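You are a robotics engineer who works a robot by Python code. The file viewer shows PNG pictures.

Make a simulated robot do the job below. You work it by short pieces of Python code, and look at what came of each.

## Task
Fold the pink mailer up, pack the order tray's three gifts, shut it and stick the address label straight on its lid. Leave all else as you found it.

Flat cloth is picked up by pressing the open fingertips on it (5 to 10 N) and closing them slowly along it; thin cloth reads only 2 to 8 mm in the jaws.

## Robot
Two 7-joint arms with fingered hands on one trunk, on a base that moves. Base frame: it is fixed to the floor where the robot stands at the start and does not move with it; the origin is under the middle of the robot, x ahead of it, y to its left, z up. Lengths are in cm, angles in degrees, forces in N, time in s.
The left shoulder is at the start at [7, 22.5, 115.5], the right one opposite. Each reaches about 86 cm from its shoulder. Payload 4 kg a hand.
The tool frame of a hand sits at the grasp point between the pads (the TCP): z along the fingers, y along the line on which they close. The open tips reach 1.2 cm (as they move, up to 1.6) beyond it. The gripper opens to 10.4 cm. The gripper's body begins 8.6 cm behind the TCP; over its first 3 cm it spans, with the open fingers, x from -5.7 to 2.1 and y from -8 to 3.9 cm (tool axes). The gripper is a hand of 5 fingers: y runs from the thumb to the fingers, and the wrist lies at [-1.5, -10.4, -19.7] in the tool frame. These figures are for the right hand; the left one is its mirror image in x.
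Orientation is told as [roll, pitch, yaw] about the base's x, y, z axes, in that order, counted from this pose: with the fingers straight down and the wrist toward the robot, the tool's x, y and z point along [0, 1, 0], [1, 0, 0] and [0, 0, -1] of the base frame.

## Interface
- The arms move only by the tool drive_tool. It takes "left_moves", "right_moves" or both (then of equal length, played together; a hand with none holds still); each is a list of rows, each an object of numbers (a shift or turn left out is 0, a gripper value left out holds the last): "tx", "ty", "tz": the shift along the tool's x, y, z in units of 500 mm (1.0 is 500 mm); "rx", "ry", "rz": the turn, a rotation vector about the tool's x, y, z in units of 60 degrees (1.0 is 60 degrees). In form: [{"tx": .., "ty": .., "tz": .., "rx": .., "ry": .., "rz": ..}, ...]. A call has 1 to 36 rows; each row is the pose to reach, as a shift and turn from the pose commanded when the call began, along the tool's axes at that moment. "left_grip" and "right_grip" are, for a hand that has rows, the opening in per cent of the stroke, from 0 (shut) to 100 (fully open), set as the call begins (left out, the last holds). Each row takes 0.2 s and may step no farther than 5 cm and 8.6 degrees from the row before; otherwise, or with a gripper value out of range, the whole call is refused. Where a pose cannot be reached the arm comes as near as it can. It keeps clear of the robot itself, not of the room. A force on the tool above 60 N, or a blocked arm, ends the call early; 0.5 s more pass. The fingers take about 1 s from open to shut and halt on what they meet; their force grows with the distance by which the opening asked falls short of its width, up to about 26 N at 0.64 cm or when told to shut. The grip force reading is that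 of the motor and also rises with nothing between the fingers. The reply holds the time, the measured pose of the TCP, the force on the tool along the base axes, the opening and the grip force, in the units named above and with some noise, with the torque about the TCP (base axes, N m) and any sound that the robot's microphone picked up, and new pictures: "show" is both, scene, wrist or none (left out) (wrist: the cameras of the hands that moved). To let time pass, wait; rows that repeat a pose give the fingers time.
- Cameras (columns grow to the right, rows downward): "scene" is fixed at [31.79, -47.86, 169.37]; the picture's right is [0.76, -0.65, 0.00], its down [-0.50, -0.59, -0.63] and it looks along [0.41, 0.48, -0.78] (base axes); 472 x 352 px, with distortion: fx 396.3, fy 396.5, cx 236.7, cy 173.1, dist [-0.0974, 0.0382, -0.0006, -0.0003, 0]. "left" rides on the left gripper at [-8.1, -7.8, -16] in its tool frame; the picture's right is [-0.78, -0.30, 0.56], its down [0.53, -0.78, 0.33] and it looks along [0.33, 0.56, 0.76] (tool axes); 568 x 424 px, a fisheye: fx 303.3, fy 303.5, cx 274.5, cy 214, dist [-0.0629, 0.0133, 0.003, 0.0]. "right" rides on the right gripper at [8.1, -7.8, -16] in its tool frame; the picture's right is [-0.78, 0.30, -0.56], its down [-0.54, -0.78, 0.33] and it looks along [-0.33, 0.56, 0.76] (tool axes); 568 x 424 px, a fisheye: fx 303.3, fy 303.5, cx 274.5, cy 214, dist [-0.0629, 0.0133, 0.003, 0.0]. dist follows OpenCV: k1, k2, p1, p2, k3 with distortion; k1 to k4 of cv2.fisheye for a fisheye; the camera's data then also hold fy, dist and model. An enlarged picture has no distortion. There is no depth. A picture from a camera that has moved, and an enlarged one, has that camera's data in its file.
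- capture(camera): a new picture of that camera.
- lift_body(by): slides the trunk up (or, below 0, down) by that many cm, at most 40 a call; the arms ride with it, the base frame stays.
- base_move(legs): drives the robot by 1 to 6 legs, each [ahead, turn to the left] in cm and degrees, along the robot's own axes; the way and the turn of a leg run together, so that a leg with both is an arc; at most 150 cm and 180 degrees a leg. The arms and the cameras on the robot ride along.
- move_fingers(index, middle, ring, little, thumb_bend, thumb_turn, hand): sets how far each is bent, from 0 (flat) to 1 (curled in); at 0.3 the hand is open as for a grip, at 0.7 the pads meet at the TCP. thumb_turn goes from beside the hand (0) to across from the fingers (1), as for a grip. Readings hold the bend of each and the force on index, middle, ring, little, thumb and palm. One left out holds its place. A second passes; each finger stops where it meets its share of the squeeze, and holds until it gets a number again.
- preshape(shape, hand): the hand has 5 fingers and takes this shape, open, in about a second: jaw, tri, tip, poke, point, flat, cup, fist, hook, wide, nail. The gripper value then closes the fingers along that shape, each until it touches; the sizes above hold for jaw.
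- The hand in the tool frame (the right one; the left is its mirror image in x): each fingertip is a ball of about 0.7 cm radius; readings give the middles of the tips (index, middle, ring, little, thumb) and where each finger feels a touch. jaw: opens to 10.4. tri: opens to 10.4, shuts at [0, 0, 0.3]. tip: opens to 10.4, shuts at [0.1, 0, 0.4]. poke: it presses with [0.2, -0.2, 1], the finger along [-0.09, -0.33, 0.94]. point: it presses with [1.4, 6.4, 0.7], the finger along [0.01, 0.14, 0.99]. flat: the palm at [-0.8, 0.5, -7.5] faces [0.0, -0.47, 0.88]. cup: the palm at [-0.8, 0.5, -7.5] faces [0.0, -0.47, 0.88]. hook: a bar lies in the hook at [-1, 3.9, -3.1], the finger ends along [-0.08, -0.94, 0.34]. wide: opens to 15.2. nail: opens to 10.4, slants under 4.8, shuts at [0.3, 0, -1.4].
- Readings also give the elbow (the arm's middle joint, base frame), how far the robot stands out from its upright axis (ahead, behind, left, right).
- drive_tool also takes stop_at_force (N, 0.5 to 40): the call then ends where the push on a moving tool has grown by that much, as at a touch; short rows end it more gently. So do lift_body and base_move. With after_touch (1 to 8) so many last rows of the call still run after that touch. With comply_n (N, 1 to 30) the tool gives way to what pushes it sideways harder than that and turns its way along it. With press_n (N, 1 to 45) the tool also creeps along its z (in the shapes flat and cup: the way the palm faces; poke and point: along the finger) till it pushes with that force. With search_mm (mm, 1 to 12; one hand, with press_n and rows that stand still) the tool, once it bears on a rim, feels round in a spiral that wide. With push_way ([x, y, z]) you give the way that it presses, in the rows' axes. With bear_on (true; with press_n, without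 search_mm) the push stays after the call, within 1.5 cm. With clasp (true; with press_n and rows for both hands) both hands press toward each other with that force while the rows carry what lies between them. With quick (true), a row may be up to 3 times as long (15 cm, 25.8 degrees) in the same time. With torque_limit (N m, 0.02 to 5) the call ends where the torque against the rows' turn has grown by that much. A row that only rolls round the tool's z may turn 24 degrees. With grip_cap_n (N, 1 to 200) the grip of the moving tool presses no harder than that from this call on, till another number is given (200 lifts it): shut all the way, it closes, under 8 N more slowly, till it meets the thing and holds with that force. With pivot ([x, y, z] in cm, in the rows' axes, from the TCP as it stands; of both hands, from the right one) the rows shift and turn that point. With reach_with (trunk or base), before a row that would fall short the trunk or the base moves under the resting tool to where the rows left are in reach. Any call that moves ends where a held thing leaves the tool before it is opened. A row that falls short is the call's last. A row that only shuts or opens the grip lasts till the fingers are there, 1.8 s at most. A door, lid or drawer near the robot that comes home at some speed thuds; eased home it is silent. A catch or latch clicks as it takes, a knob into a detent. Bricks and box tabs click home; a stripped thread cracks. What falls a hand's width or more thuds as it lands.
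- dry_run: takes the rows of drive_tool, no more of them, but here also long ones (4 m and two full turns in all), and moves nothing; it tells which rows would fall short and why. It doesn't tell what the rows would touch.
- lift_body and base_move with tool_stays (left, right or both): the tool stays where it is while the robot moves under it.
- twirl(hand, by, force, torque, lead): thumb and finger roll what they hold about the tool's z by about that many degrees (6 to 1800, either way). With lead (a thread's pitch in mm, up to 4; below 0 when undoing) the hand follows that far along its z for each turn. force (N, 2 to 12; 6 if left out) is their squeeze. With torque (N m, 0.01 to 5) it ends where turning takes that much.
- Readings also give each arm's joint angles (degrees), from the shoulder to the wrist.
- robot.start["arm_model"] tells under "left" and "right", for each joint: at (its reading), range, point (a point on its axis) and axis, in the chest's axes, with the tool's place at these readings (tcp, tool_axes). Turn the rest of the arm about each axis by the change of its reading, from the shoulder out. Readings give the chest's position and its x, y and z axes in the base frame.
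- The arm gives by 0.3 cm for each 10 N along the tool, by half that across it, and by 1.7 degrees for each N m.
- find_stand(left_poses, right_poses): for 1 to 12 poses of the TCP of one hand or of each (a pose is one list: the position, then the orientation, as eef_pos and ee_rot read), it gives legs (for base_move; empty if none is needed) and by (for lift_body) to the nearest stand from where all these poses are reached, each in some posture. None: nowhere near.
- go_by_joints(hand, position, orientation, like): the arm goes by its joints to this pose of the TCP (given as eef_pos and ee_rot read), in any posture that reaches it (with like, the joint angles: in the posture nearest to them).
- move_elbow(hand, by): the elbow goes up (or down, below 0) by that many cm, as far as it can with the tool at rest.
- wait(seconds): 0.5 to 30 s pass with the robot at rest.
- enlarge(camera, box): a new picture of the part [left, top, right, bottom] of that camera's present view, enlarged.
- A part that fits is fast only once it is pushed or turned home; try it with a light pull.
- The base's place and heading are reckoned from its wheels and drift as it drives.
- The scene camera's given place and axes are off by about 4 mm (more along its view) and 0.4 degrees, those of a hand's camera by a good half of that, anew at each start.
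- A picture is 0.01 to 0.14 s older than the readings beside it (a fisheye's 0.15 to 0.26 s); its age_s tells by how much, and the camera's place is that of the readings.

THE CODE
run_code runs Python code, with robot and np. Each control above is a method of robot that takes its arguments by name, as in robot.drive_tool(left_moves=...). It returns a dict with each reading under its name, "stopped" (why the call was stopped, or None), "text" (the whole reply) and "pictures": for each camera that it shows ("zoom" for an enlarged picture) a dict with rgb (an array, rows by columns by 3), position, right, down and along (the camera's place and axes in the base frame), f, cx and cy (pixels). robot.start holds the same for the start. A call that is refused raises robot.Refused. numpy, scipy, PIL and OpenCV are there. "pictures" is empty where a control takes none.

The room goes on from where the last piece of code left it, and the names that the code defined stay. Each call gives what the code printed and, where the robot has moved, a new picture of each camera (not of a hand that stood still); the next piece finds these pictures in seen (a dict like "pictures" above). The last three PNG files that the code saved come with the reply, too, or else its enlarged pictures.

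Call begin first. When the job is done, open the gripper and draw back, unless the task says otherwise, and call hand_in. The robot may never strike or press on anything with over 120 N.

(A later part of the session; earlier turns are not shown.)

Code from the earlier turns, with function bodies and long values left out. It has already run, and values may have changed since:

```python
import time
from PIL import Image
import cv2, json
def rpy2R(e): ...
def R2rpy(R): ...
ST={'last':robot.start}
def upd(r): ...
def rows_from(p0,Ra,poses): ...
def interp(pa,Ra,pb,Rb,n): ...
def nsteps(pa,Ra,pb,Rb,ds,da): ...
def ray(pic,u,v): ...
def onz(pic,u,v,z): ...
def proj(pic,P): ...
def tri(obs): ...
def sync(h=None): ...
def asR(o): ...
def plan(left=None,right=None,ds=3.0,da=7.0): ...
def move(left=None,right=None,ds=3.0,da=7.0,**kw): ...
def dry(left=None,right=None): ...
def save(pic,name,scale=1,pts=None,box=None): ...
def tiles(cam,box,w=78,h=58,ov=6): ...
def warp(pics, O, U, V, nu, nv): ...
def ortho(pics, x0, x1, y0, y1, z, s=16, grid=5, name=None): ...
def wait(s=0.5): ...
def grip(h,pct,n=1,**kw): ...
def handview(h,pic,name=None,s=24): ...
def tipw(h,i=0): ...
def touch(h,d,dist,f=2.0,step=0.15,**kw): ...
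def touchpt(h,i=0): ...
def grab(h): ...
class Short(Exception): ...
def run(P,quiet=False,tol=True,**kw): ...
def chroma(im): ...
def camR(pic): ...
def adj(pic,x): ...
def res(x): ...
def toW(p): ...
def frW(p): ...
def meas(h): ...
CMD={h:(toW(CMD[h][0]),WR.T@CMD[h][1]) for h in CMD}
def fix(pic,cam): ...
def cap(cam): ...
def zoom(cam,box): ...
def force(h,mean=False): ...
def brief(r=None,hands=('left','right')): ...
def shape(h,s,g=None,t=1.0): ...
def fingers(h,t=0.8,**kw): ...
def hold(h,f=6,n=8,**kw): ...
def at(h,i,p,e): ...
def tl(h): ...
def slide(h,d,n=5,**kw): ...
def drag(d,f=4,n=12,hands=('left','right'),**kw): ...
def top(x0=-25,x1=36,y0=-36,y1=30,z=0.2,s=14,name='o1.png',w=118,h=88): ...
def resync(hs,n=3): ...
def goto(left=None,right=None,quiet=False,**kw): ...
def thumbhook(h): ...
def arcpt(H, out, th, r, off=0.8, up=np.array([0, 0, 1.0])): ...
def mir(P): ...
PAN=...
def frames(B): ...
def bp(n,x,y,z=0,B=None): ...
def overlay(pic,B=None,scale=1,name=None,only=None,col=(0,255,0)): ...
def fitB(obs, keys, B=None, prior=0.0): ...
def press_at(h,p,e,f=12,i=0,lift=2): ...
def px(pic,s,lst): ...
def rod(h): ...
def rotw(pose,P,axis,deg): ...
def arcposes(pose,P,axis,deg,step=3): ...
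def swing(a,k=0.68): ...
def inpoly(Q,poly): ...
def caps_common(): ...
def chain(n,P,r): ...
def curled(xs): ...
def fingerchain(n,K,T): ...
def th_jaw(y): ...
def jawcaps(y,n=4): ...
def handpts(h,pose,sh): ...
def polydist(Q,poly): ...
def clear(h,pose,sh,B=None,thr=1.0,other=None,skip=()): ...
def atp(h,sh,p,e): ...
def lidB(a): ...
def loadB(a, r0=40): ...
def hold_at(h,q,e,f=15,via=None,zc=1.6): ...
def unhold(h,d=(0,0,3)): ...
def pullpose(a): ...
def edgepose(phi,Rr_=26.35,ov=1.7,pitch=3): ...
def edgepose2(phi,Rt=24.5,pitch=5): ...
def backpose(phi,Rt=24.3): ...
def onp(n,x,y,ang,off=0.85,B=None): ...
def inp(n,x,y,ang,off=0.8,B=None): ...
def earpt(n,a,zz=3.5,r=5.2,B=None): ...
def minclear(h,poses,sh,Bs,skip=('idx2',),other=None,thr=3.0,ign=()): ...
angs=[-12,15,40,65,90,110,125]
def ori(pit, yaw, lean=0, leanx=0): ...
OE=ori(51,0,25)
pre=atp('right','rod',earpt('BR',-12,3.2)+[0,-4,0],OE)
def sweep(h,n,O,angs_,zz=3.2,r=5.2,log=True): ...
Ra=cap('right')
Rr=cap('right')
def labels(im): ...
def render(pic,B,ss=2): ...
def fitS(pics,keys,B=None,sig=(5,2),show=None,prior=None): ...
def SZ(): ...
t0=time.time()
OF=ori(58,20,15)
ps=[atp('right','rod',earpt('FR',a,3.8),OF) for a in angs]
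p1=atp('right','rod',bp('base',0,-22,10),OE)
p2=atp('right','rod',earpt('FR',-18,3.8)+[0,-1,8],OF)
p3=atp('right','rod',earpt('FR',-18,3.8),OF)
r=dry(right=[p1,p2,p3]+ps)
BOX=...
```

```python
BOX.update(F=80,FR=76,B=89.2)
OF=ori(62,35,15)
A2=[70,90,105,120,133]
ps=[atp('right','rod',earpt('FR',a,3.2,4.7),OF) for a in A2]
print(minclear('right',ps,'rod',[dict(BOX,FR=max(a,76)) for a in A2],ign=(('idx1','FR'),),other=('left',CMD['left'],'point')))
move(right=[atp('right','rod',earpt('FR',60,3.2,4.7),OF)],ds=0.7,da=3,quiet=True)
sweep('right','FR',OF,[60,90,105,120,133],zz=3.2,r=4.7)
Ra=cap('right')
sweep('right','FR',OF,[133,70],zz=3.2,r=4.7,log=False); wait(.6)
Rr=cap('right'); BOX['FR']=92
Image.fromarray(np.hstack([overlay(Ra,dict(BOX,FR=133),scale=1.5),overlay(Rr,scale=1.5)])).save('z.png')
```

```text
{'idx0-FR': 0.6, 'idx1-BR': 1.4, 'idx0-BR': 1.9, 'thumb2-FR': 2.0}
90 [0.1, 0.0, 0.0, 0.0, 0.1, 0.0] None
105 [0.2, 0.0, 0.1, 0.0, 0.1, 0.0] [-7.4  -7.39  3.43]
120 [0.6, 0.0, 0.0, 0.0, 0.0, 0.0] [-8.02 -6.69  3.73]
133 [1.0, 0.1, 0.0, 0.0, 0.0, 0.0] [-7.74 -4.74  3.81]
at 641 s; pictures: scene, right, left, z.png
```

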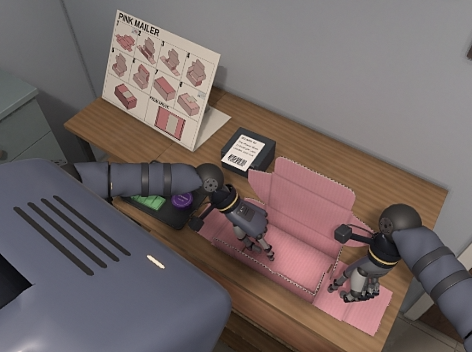

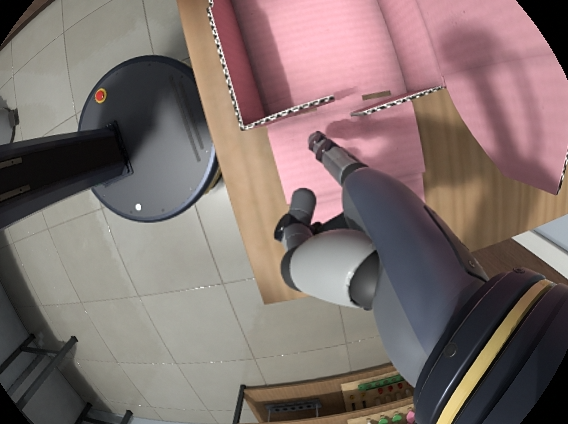

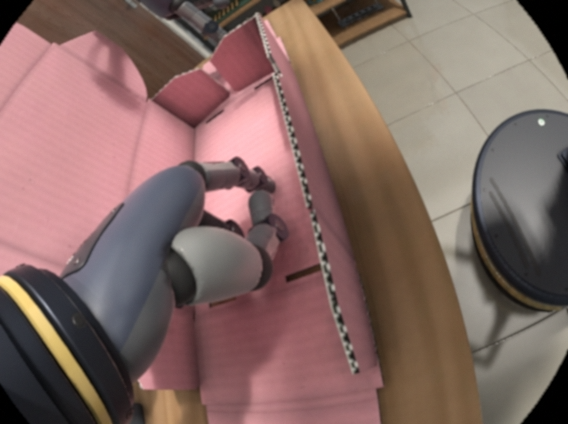

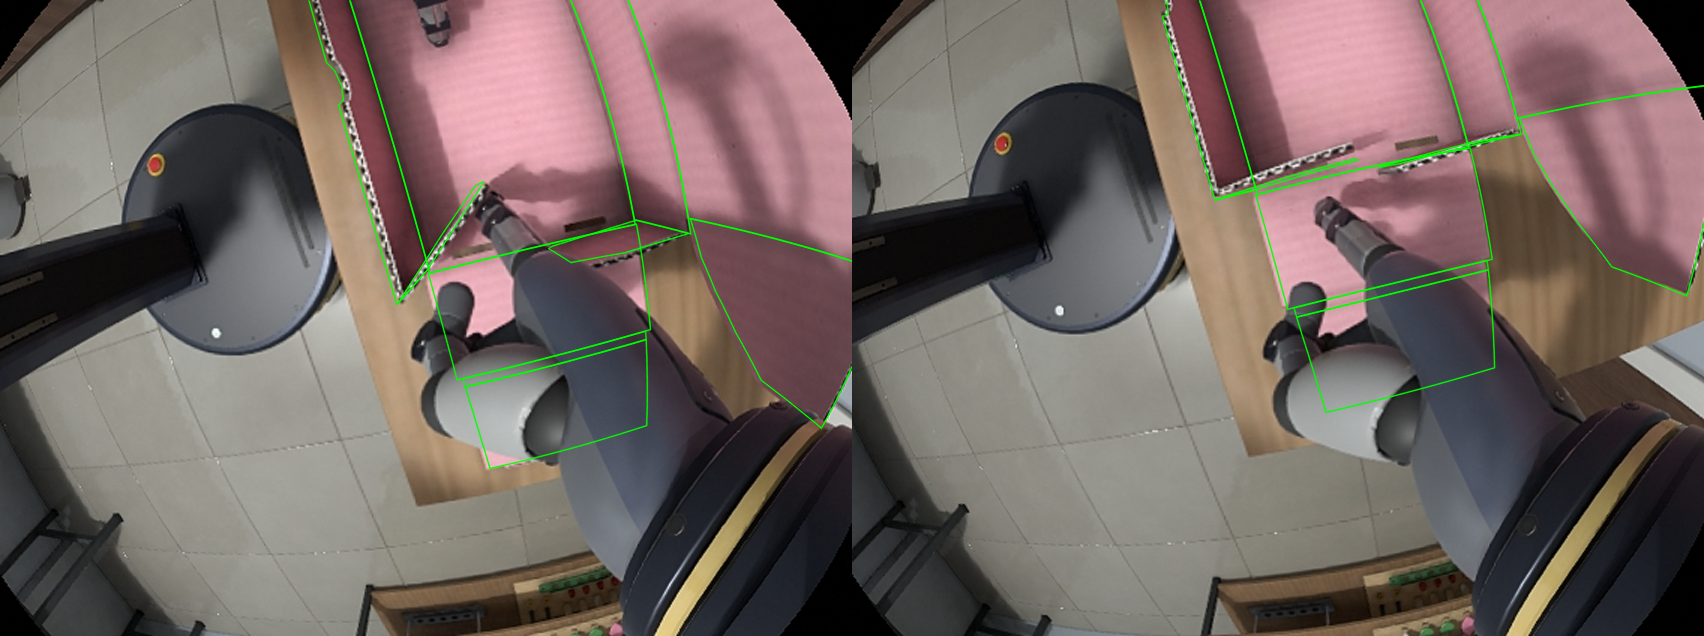

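```python
BOX.update(FR=94,F=81,BR=84)
move(right=[atp('right','rod',earpt('FR',60,3.2,4.7)+[0,-1,0],OF),atp('right','rod',earpt('BR',60,3.0,4.7),OE)],ds=1,da=4,quiet=True)
sweep('right','BR',OE,[60,100,115,128],zz=3.0,r=4.7); sweep('right','BR',OE,[128,65],zz=3.0,r=4.7,log=False); wait(.6)
BOX['BR']=92; R1=cap('right')
OP=ori(51,10,10,-10)
pa=atp('right','rod',onp('F',-12.3,-6,68),OP); pb=atp('right','rod',onp('F',-12.3,-6,92),OP)
move(right=[(CMD['right'][0]+[0,-2,9],OE),(pa[0]+[0,0,8],OP)],quiet=True); goto(right=[pa],quiet=True)
for a in (80,84,88,92):
    move(right=[atp('right','rod',onp('F',-12.3,-6,a),OP)],ds=0.3,quiet=True); wait(.6); print(a,ST['last']['right_finger forces'],touchpt('right'))
La=cap('left')
move(right=[pa],ds=0.4,quiet=True); wait(.8); Lc=cap('left')
Image.fromarray(np.hstack([overlay(La,dict(BOX,F=92),scale=1.5),overlay(Lc,dict(BOX,F=81),scale=1.5)])).save('z.png'); overlay(R1,scale=1.5,name='z2.png')
```

```text
100 [0.4, 0.0, 0.1, 0.0, 0.0, 0.1] [-2.95 -7.65  2.56]
115 [0.8, 0.0, 0.0, 0.1, 0.0, 0.1] [-2.59 -6.14  2.7 ]
128 [1.0, 0.1, 0.0, 0.0, 0.0, 0.0] [-1.19 -4.92  3.16]
80 [0.0, 0.0, 0.0, 0.0, 0.1, 0.0] None
84 [0.0, 0.0, 0.1, 0.0, 0.0, 0.0] None
88 [0.1, 0.2, 0.2, 0.1, 0.0, 0.1] None
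92 [0.0, 0.1, 0.0, 0.1, 0.0, 0.1] None
at 668 s; pictures: scene, right, z.png, z2.png
```

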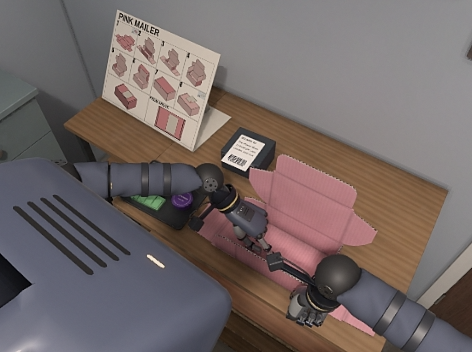

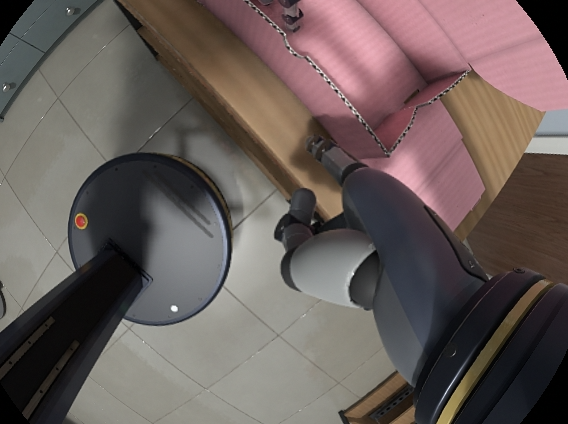

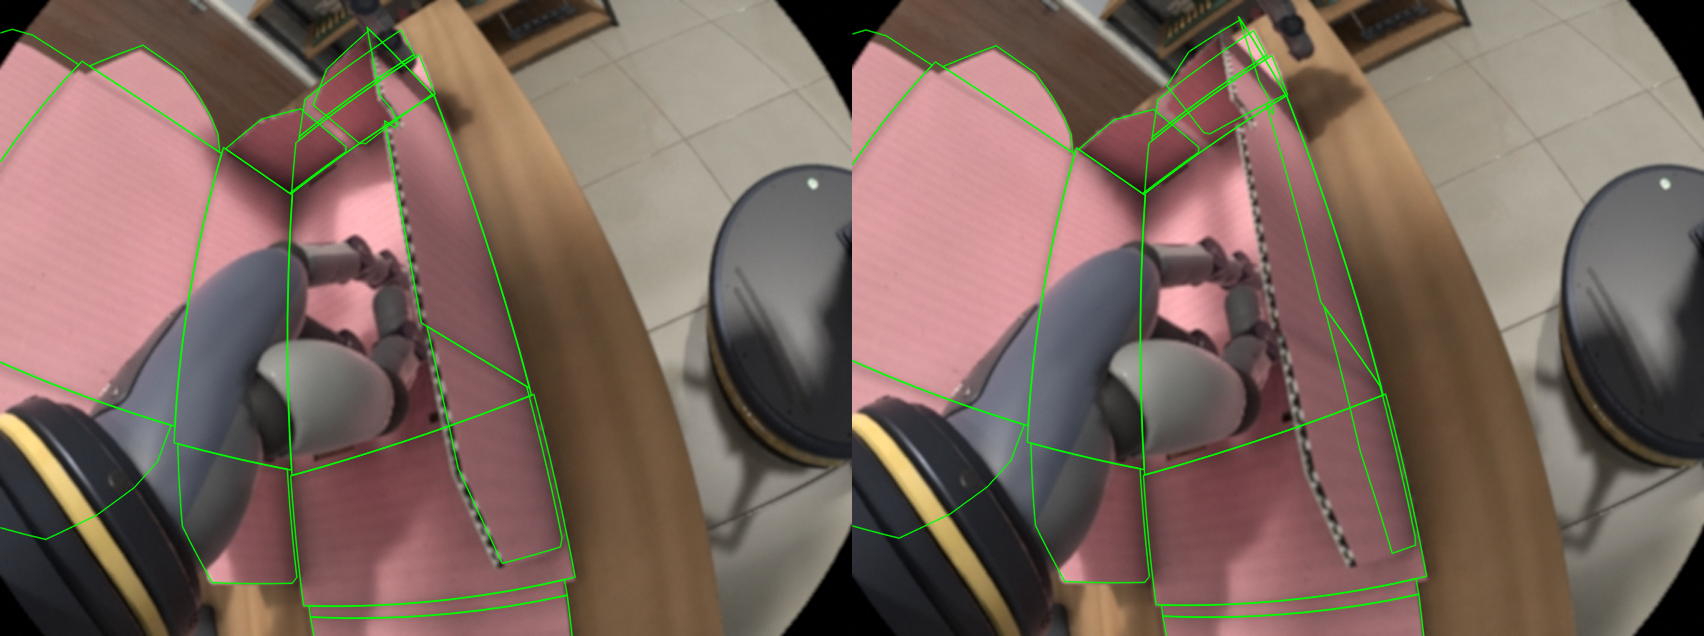

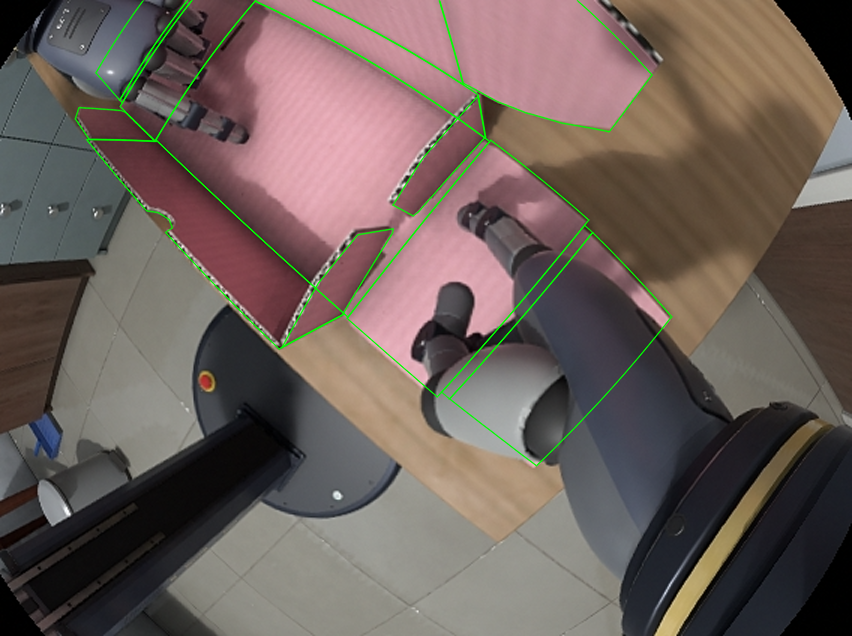

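```python
BOX.update(F=92,BR=93)
slide('right',[0,0,10],5)
unhold('left',(0,0.3,3)); move(left=[at('left',0,[-7,9,13],[0,0,-80]),([-8,26,22],[0,20,-10])],quiet=True); rod('left')
OEl=ori(51,0,-25); OFl=ori(62,-35,-15)
for pit,yaw,lean,q in [(51,10,10,(1.5,-2)),(51,40,10,(0.5,-2)),(55,30,15,(1,-1))]:
    O=ori(pit,yaw,lean); pr=atp('right','rod',bp('base',*q,0.8),O)
    print(pit,yaw,lean,clear('right',pr,'rod',thr=2,skip=('idx2',)))
    print('   ',minclear('left',[atp('left','rod',earpt('BL',a,3.0,4.8),OEl) for a in angs],'rod',[dict(BOX,BL=max(a,0)) for a in angs],ign=(('idx1','BL'),),other=('right',pr,'rod')),
      minclear('left',[atp('left','rod',earpt('FL',a,3.2,4.8),OFl) for a in angs],'rod',[dict(BOX,BL=92,FL=max(a,0)) for a in angs],ign=(('idx1','FL'),),other=('right',pr,'rod')))
```

```text
[[-1.17, 9.61, -2.51], [0.97, -0.74, -5.69], [2.5, -0.87, -6.25], [3.64, -0.94, -6.63], [-1.25, 3.62, -3.5]] [0.01, 1.0, 1.0, 1.0, 1.0, 0.91]
51 10 10 {'idx1-base': 1.5, 'thumb1-F': 1.7, 'thumb2-F': 1.8, 'curl0-FR': 0.5, 'curl1-FR': 0.5, 'curl2-FR': 0.8, 'curl0-BR': 1.1, 'curl1-BR': 1.4, 'palm-BR': 1.3, 'flange-lid': 1.9, 'flange-T': 0.8, 'wrist-T': 0.1, 'idx1-table': 1.7}
    {'idx0-BL': 0.7, 'idx0-B': 2.4, 'thumb2-BL': 2.5, 'idx0-DL': 2.5} {'idx0-FL': -0.2, 'idx1-BL': 0.5, 'idx0-BL': 0.7, 'cam-other': 1.1}
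51 40 10 {'idx1-base': 1.6, 'thumb1-F': 1.5, 'thumb2-F': 1.7, 'curl0-FR': 0.7, 'curl1-FR': 0.7, 'curl2-FR': 1.3, 'curl0-BR': -0.0, 'curl1-BR': -0.0, 'curl2-BR': 1.5, 'flange-lid': 1.6, 'palm-lid': 1.2, 'flange-T': 0.6, 'wrist-T': -0.0, 'palm-DR': 1.8, 'idx1-table': 1.8}
    {'idx0-BL': 0.7, 'idx0-B': 2.4, 'thumb2-BL': 2.5, 'idx0-DL': 2.5} {'idx0-FL': -0.2, 'idx1-BL': 0.5, 'idx0-BL': 0.7, 'thumb2-F': 1.3}
55 30 15 {'idx1-base': 1.5, 'curl0-B': 1.8, 'palm-B': 1.4, 'curl0-FR': 1.0, 'curl1-FR': 0.8, 'curl2-FR': 1.1, 'curl0-BR': 0.7, 'curl1-BR': 0.5, 'curl2-BR': 1.4, 'palm-BR': 1.7, 'curl0-lid': 1.7, 'flange-lid': 0.1, 'palm-lid': 0.9, 'wrist-lid': 2.0, 'flange-T': -1.1, 'wrist-T': -1.8, 'flange-DR': 0.6, 'palm-DR': 1.4, 'idx1-table': 1.7}
    {'idx0-BL': 0.7, 'idx0-B': 2.4, 'thumb2-BL': 2.5, 'idx0-DL': 2.5} {'idx0-FL': -0.2, 'idx1-BL': 0.5, 'idx0-BL': 0.7, 'thumb2-F': 1.3}
at 681 s; pictures: scene, right, left
```

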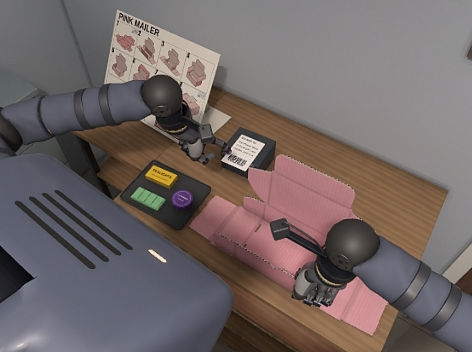

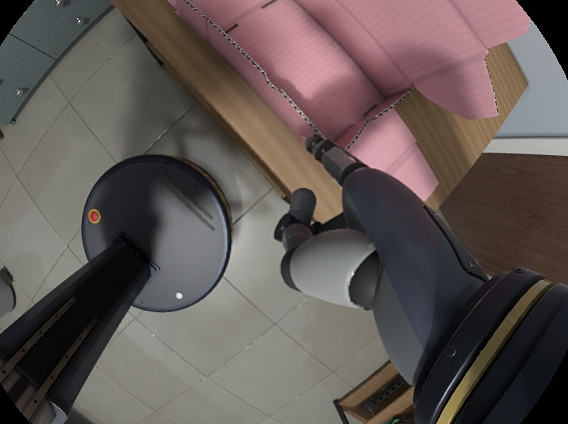

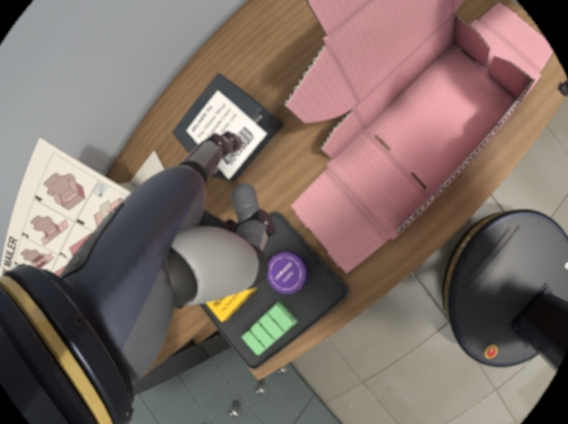

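```python
def mind(h,pose,sh,B=None,skip=('idx2',),ign=(),other=None,thr=4):
    c=clear(h,pose,sh,B,thr=thr,skip=skip,other=other)
    c={k:v for k,v in c.items() if not any(k.startswith(a) and k.endswith(b) for a,b in ign)}
    return min(c.values()) if c else thr
best=[]
rng=np.random.default_rng(0)
for i in range(400):
    pit,yaw,lean,qx,qy=rng.uniform(38,55),rng.uniform(0,75),rng.uniform(-5,15),rng.uniform(-2,3),rng.uniform(-2,1)
    pr=atp('right','rod',bp('base',qx,qy,0.8),ori(pit,yaw,lean))
    best.append((mind('right',pr,'rod',ign=(('idx1','base'),('idx1','table'))),np.round([pit,yaw,lean,qx,qy],1)))
best.sort(key=lambda t:-t[0]); print(best[:8])
```

```text
[(1.7, array([41.6,  9.8, -2.5,  2.5, -0.8])), (1.6, array([42.7, 70.4, -4.5, -1.1, -1.3])), (1.6, array([39. , 40.9, -0.6,  1.5,  0.5])), (1.6, array([42.9, 16.5, -4. ,  2.1,  0.9])), (1.5, array([41. , 56.1, -3.3,  0.1, -0.8])), (1.5, array([48.7, 67.2, -1.6, -1.3, -1.6])), (1.5, array([38.5, 49.9, -0.6,  0.9,  0.4])), (1.4, array([47.6, 70.2,  2.8, -1.2,  0.6]))]
at 681 s; pictures: none, as the robot has not moved
```

```python
OH=ori(44,60,0); q=bp('base',-0.3,-1.0)
hold_at('right',q,OH,14,via=[at('right',0,[q[0]-4,q[1]-2,14],OH),at('right',0,[q[0],q[1],12],OH)])
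BOX=fitS([SZ(),cap('left')],['x','y','psi'])
pre=atp('left','rod',earpt('BL',-12,3.0,4.8)+[0,4,0],OEl)
print(clear('left',pre,'rod',thr=2.5),clear('left',(pre[0]+[0,1,8],OEl),'rod',thr=2.5))
goto(left=[(pre[0]+[-2,1,9],OEl),pre],quiet=True); move(left=[atp('left','rod',earpt('BL',-12,3.0,4.8),OEl)],ds=1,quiet=True)
sweep('left','BL',OEl,[-12,15,50,90,110,127],zz=3.0,r=4.8); sweep('left','BL',OEl,[127,65],zz=3.0,r=4.8,log=False); wait(.6)
BOX['BL']=92
BOX=fitS([SZ(),cap('left')],['x','y','psi'],show='z.png')
```

```text
>> stopped in row 10 (right hand): the force on the tool changed by as much as was asked; the commanded pose now lies on the row's line, as far along as the tool got
right: F [-0.6 -1.4 11.5] ff [14.5, 0.0, 0.1, 0.0, 0.1, 0.0] touch [[-4.67, 1.42, 0.36], None, None, None, None]
{'x': -4.52, 'y': 2.34, 'psi': -0.1} cost 761.4
{'idx2-BL': 2.1, 'curl0-tray': 2.2, 'curl1-tray': 2.2, 'idx2-table': 2.4} {}
15 [0.9, 0.0, 0.0, 0.0, 0.0, 0.1] [ 1.19 17.63  3.12]
50 [1.0, 0.0, 0.0, 0.0, 0.0, 0.0] [-1.47 16.03  3.11]
90 [0.9, 0.0, 0.1, 0.0, 0.0, 0.1] [-2.01 13.25  2.87]
110 [0.7, 0.0, 0.1, 0.0, 0.0, 0.0] [-2.45 11.14  3.08]
127 [0.8, 0.1, 0.1, 0.0, 0.1, 0.0] [-1.99 10.25  2.67]
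{'x': -4.78, 'y': 2.32, 'psi': 0.28} cost 401.3
at 712 s; pictures: scene, right, left, z.png
```

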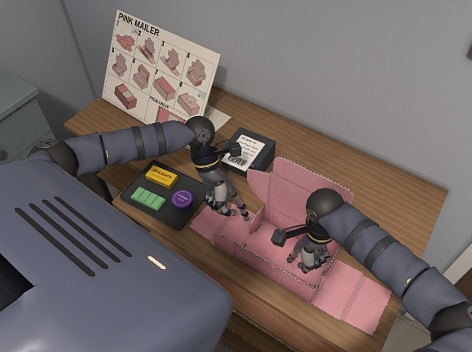

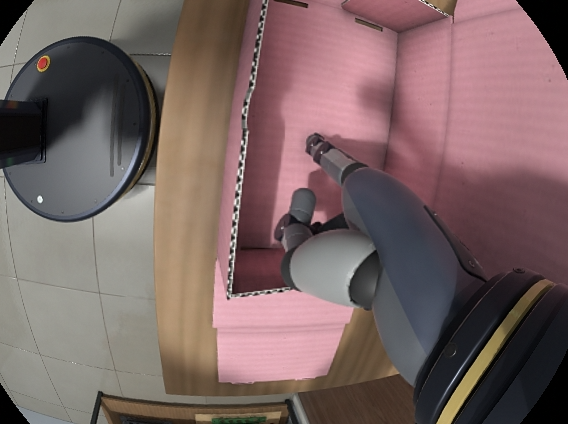

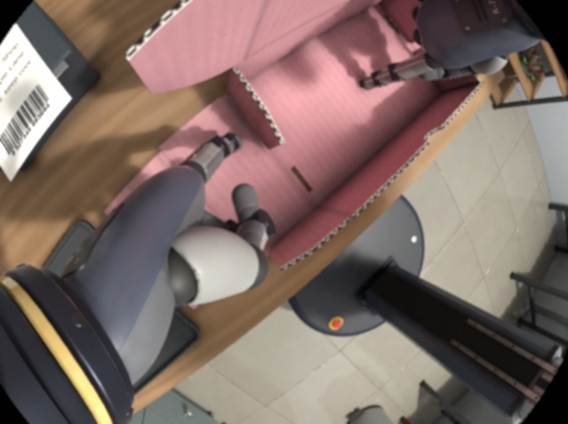

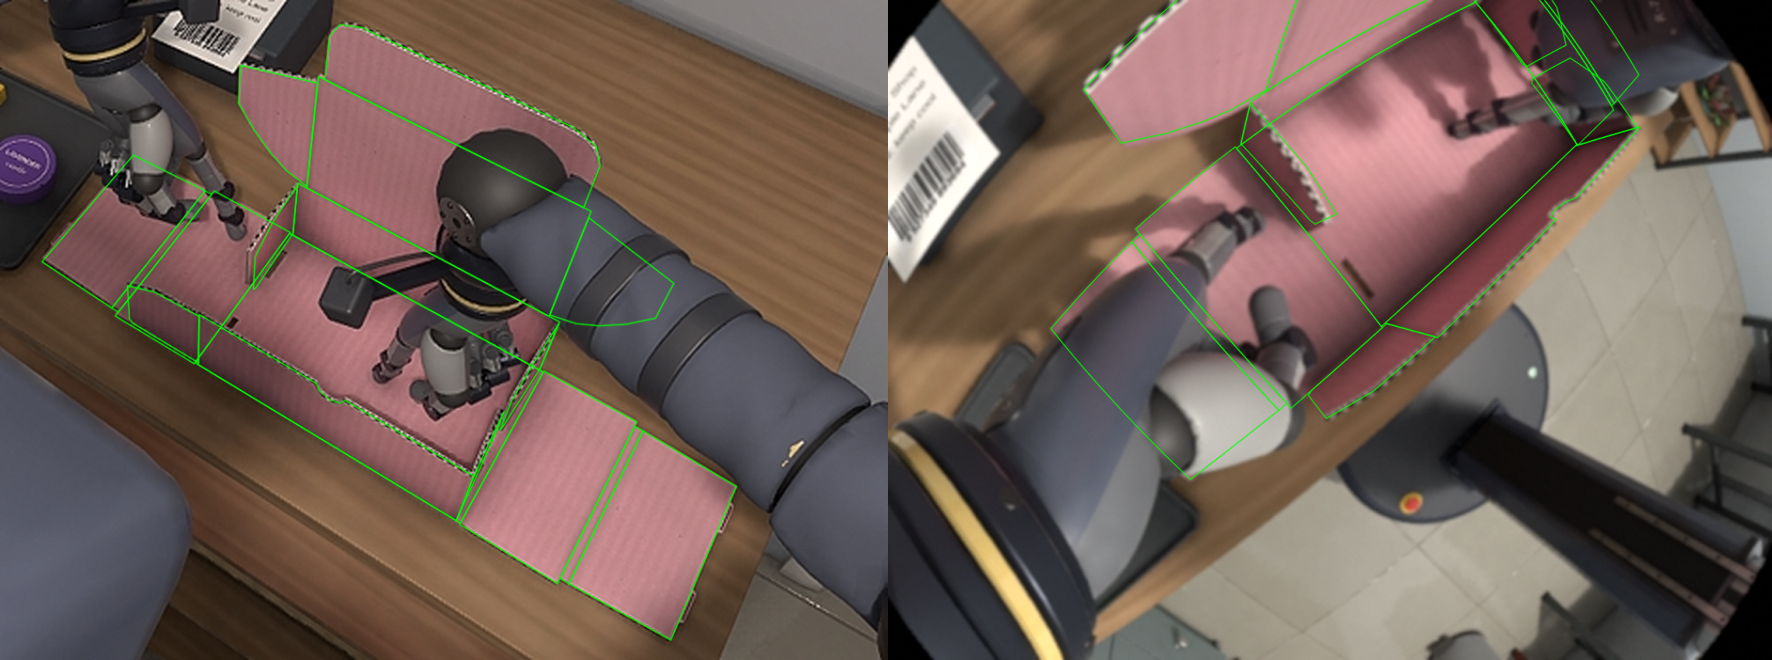

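```python
sweep('left','BL',OEl,[65,110,132],zz=3.0,r=4.8); sweep('left','BL',OEl,[132,65],zz=3.0,r=4.8,log=False)
OFl=ori(58,-20,-15); BOX['F']=91
p1=atp('left','rod',bp('base',0,21,11),OEl); p2=atp('left','rod',earpt('FL',-18,3.5,4.8)+[0,1,8],OFl); p3=atp('left','rod',earpt('FL',-18,3.5,4.8),OFl)
goto(left=[p1,p2,p3],quiet=True)
sweep('left','FL',OFl,[-18,15,50,90],zz=3.5,r=4.8)
OFl2=ori(62,-32,-15); BOX['F']=85
move(left=[atp('left','rod',earpt('FL',100,3.2,4.7),OFl2)],ds=0.6,da=3,quiet=True)
BOX['F']=82
sweep('left','FL',OFl2,[100,118,132],zz=3.2,r=4.7); sweep('left','FL',OFl2,[132,65],zz=3.2,r=4.7,log=False); wait(.6)
BOX['FL']=92
BOX=fitS([SZ(),cap('left')],['x','y','psi','F'],show='z.png')
```

```text
110 [0.4, 0.1, 0.1, 0.0, 0.0, 0.1] [-2.63 11.44  2.79]
132 [1.1, 0.1, 0.0, 0.0, 0.0, 0.0] [-1.61  9.5   3.03]
15 [0.7, 0.0, 0.1, 0.0, 0.0, 0.0] [-10.2   17.73   3.81]
50 [1.0, 0.1, 0.0, 0.0, 0.0, 0.1] [-7.89 16.12  4.04]
90 [0.9, 0.1, 0.1, 0.0, 0.1, 0.0] [-7.16 13.04  3.44]
118 [1.1, 0.0, 0.0, 0.0, 0.0, 0.0] [-7.45 10.54  3.96]
132 [1.2, 0.0, 0.1, 0.0, 0.0, 0.0] [-8.53  9.9   3.9 ]
{'x': -4.48, 'y': 2.43, 'psi': 0.21, 'F': 84.55} cost 2009.8
at 738 s; pictures: scene, right, left, z.png
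```

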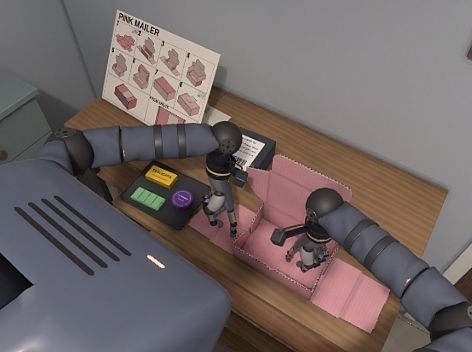

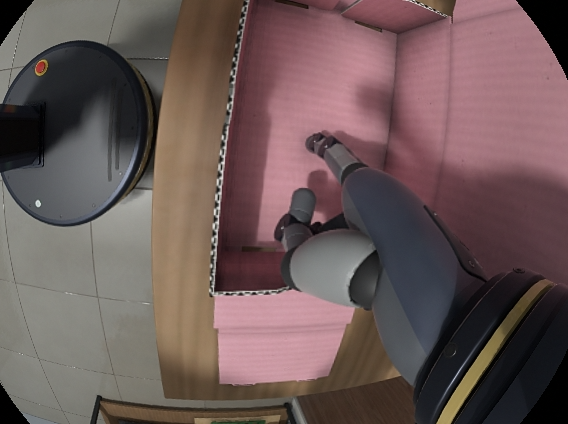

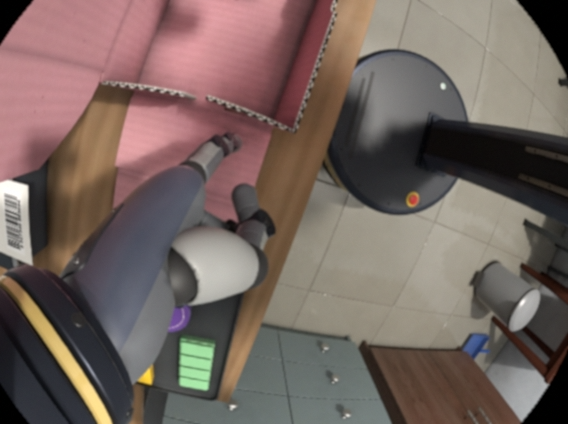

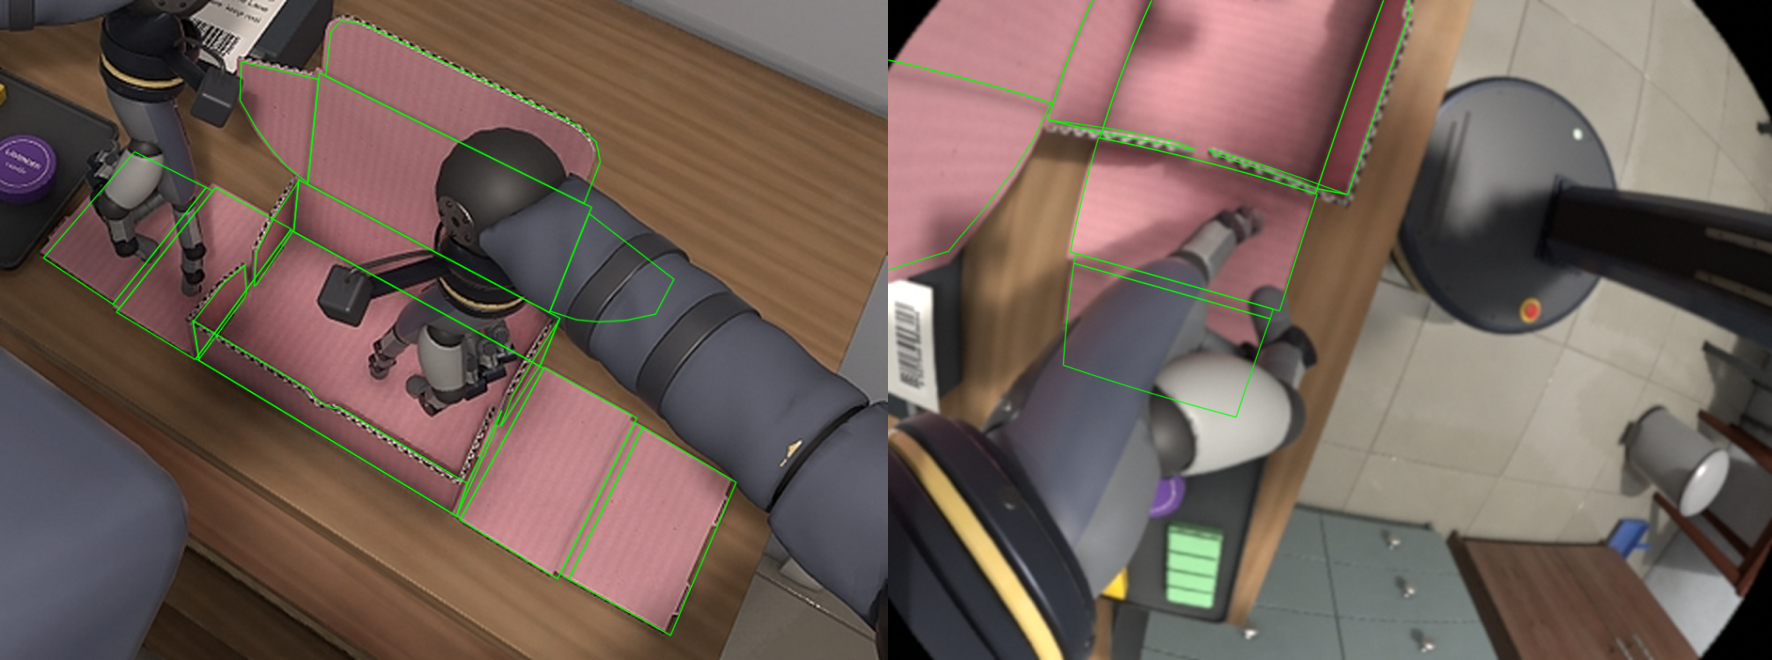

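```python
_lab=labels
def fitS(pics,keys,B=None,sig=(5,2),show=None,margin=22):
    B=dict(B or BOX); x0=np.array([B.get(k,0.) for k in keys],float); sc=np.array([0.12 if k in 'xyz' else (0.5 if k in('psi','rx','ry') else 1.2) for k in keys])
    L=[labels(p['rgb']) for p in pics]; x=x0.copy()
    for si,sg in enumerate(sig):
        Bb=dict(B,**dict(zip(keys,x))); Wt=[]
        for pic,(p,w) in zip(pics,L):
            m=(render(pic,Bb)>0.5).astype(np.uint8); k=cv2.getStructuringElement(cv2.MORPH_ELLIPSE,(2*(margin if si==0 else 7)+1,)*2)
            Wt.append(((p|w)&(cv2.dilate(m,k)>0)&(cv2.erode(m,k)==0)).astype(np.float32))
        def f(x):
            Bb=dict(B,**dict(zip(keys,x))); out=[]
            for pic,(p,w),wt in zip(pics,L,Wt):
                out.append(cv2.GaussianBlur((render(pic,Bb)-p)*wt,(0,0),sg)[::2,::2].ravel())
            return np.concatenate(out+[(x-x0)/sc*0.03])
        for it in range(4):
            r0=f(x); J=np.stack([(f(x+np.eye(len(x))[i]*sc[i])-f(x-np.eye(len(x))[i]*sc[i]))/2 for i in range(len(x))],1)
            d=np.linalg.solve(J.T@J+1e-2*np.eye(len(x)),-J.T@r0); x=x+np.clip(d,-8,8)*sc
            if np.abs(d).max()<0.15: break
    B.update(zip(keys,x.tolist())); print({k:round(B[k],2) for k in keys},'cost',round(float((f(x)**2).sum()),1))
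    if show: pair([overlay(p,B,scale=2) for p in pics[:2]],show)
    return B
def pair(ims,name,H=660):
    Image.fromarray(np.hstack([cv2.resize(im,(int(im.shape[1]*H/im.shape[0]),H),interpolation=cv2.INTER_AREA) for im in ims])).save(name)
unhold('right',(0,0,3)); slide('right',[-2,0,10],5)
move(left=[(CMD['left'][0]+[0,3,10],CMD['left'][1]),([-10,36,20],[0,0,-10])],right=[(CMD['right'][0]+[-3,-8,3],CMD['right'][1]),([-10,-26,20],[0,0,20])],quiet=True)
shape('left','jaw',45); Lc=cap('left'); Rr=cap('right')
BOX=fitS([SZ(),Lc,Rr],['x','y','psi','F','B'],show='z.png')
ortho([Lc],-20,30,10,58,0.6,s=18,name='o1.png')
```

```text
{'x': -4.39, 'y': 2.85, 'psi': -0.02, 'F': 85.63, 'B': 89.6} cost 19.4
at 750 s; pictures: scene, right, left, z.png, o1.png
```

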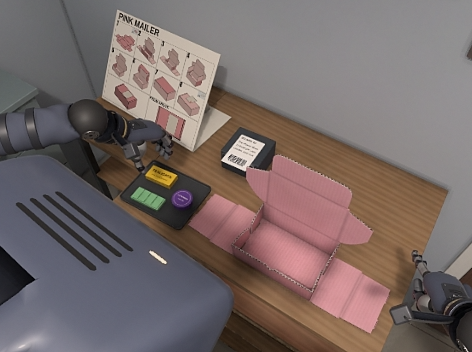

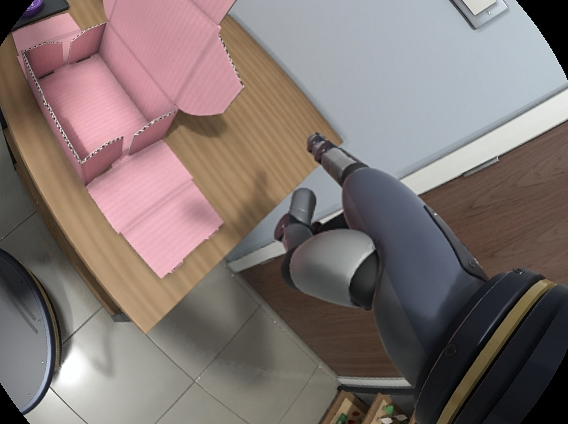

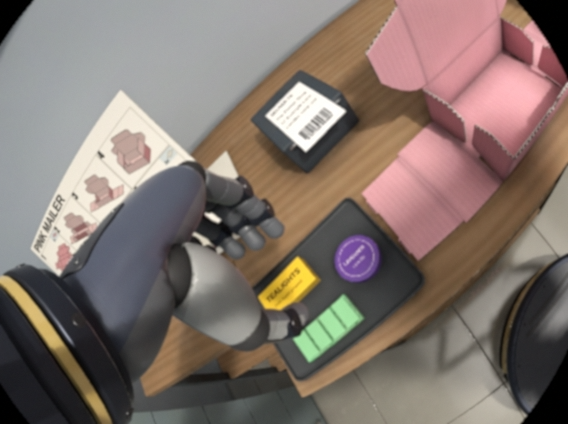

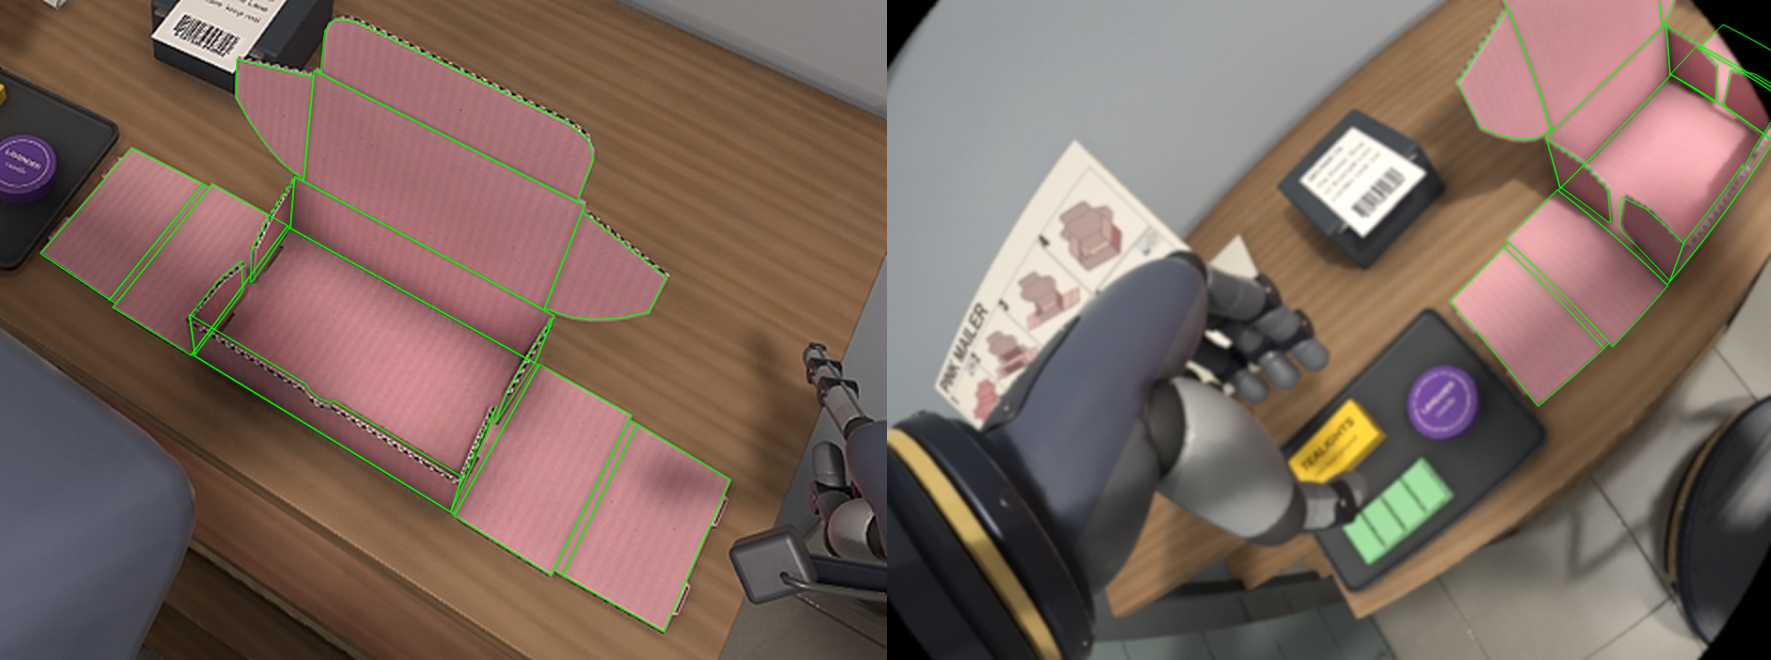

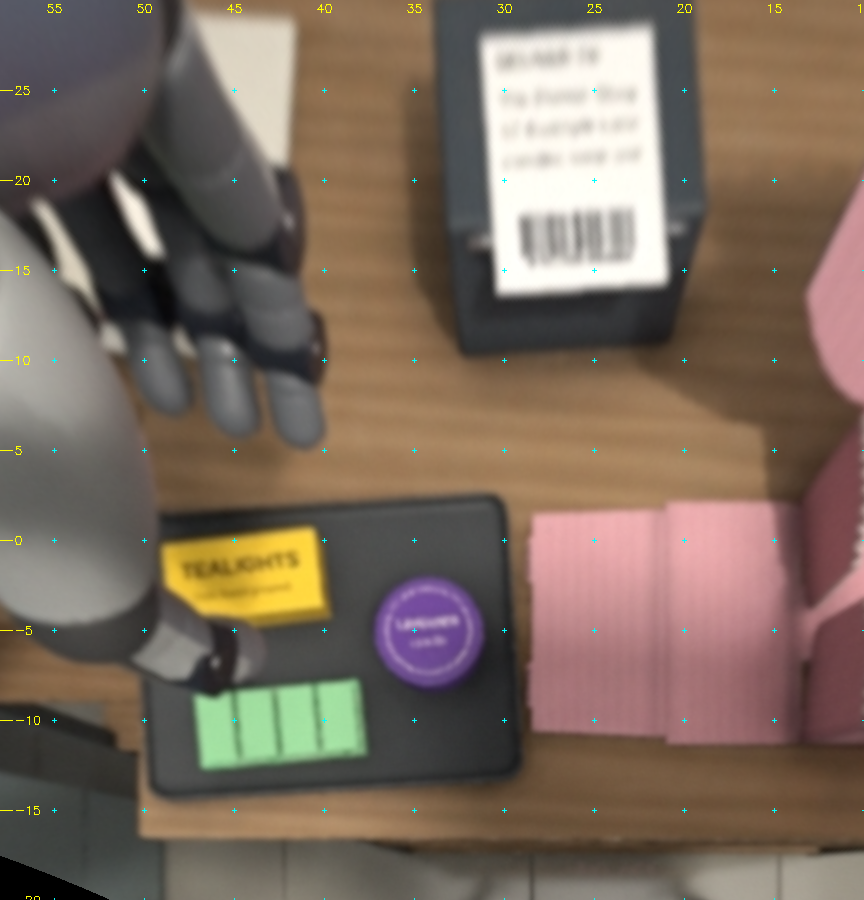

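```python
g=bp('F',-11.6,3.6); EL=[0,-3,-7]
print(clear('left',(g,EL),jawcaps(3.0),thr=1.5))
goto(left=[([-12,14,18],EL),(g+[0,0,8],EL),(g,EL)],quiet=True)
grip('left',0,n=6,grip_cap_n=14); wait(.5); print(tl('left'))
p,R=CMD['left']
move(left=[(p+[0,0,0.15],R),(p+[0,-3.2,0.15],R)],ds=0.4,quiet=True)
move(left=[(p+[-8.5,-3.2,0.15],R)],ds=0.5,quiet=True); slide('left',[0,0,-0.15],1); wait(.5); print(tl('left'))
grip('left',45,n=5); slide('left',[0,0,9],5); move(left=[([-16,20,20],[0,0,-20])],quiet=True); wait(.5)
BOX.update(x=-12.8,y=-0.3)
BOX=fitS([zoom('scene',[170,170,410,352]),cap('left'),cap('right')],['x','y','psi','F','B'],show='z.png')
```

```text
{}
left: F [ 0.3 -0.5 -0.1] ff [8.3, 3.2, 1.6, 0.0, 13.2, 0.0] touch [[-11.76, 5.77, 4.51], [-11.73, 7.29, 4.54], [-11.71, 8.98, 4.9], None, [-12.11, 6.45, 4.58]]
left: F [0.1 0.2 0.1] ff [8.0, 3.7, 1.8, 0.0, 13.7, 0.0] touch [[-20.36, 2.27, 4.61], [-20.32, 4.16, 4.61], [-20.35, 5.87, 4.8], None, [-20.66, 3.25, 4.62]]
  >> left hand out of reach, approached as far as the arm can: row 4 (row 4: joint 4 at its end (1 is at the shoulder); short by 1.8 cm and 1.0 degrees)
t=770.5
 left: pos [-18.06  11.06  17.07] rpy [  0.1  -1.6 -13.3] F [-0.4  0.  -0.1] w 4.76 ff [0.0, 0.1, 0.0, 0.0, 0.0, 0.0] idx [-15.16   9.74  16.73] thumb [-21.08  11.81  16.61] q [58.1, 42.8, -78.0, 143.9, 29.9, -93.2, 74.3]
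 right: pos [-10.3  -26.18  19.97] rpy [ 0.3 -0.2 20.1] F [-0.3  0.5 -0.4] w 4.72 ff [0.1, 0.0, 0.0, 0.0, 0.0, 0.0] idx [ -1.5  -21.75  22.6 ] thumb [ -7.28 -23.88  23.42] q [63.2, 85.4, -71.6, 133.5, 60.5, -54.5, 39.4]
Traceback (most recent call last):
  File "code70", line 9, in <module>
    grip('left',45,n=5); slide('left',[0,0,9],5); move(left=[([-16,20,20],[0,0,-20])],quiet=True); wait(.5)
                                                  ~~~~^^^^^^^^^^^^^^^^^^^^^^^^^^^^^^^^^^^^^^^^^^^
  File "code4", line 34, in move
    return run(plan(left,right,ds,da),**kw)
  File "code15", line 21, in run
    brief(r); raise Short(str(r['stopped']))
              ^^^^^^^^^^^^^^^^^^^^^^^^^^^^^^
Short: None
at 771 s; pictures: scene, left
```

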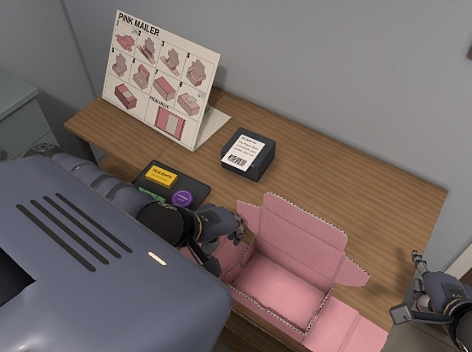

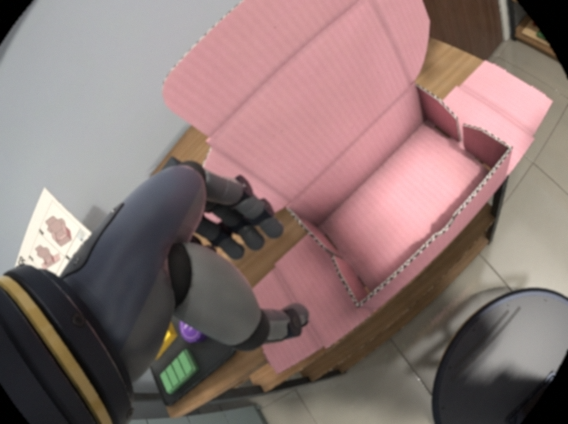

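```python
r=upd(robot.lift_body(by=8,tool_stays='both')); print(r['stopped'],r['chest position']); resync(['left','right'],2)
move(left=[([-12,22,18],[0,0,-25])],quiet=True); wait(.5)
BOX.update(x=-12.8,y=-0.3)
def SZ(): return zoom('scene',[170,170,410,352])
BOX=fitS([SZ(),cap('left'),cap('right')],['x','y','psi','F','B'],show='z.png')
```

```text
None [21.33, -36.7, 131.79]
{'x': -13.75, 'y': -0.48, 'psi': -1.25, 'F': 87.58, 'B': 90.07} cost 22.3
at 775 s; pictures: scene, left, z.png
```

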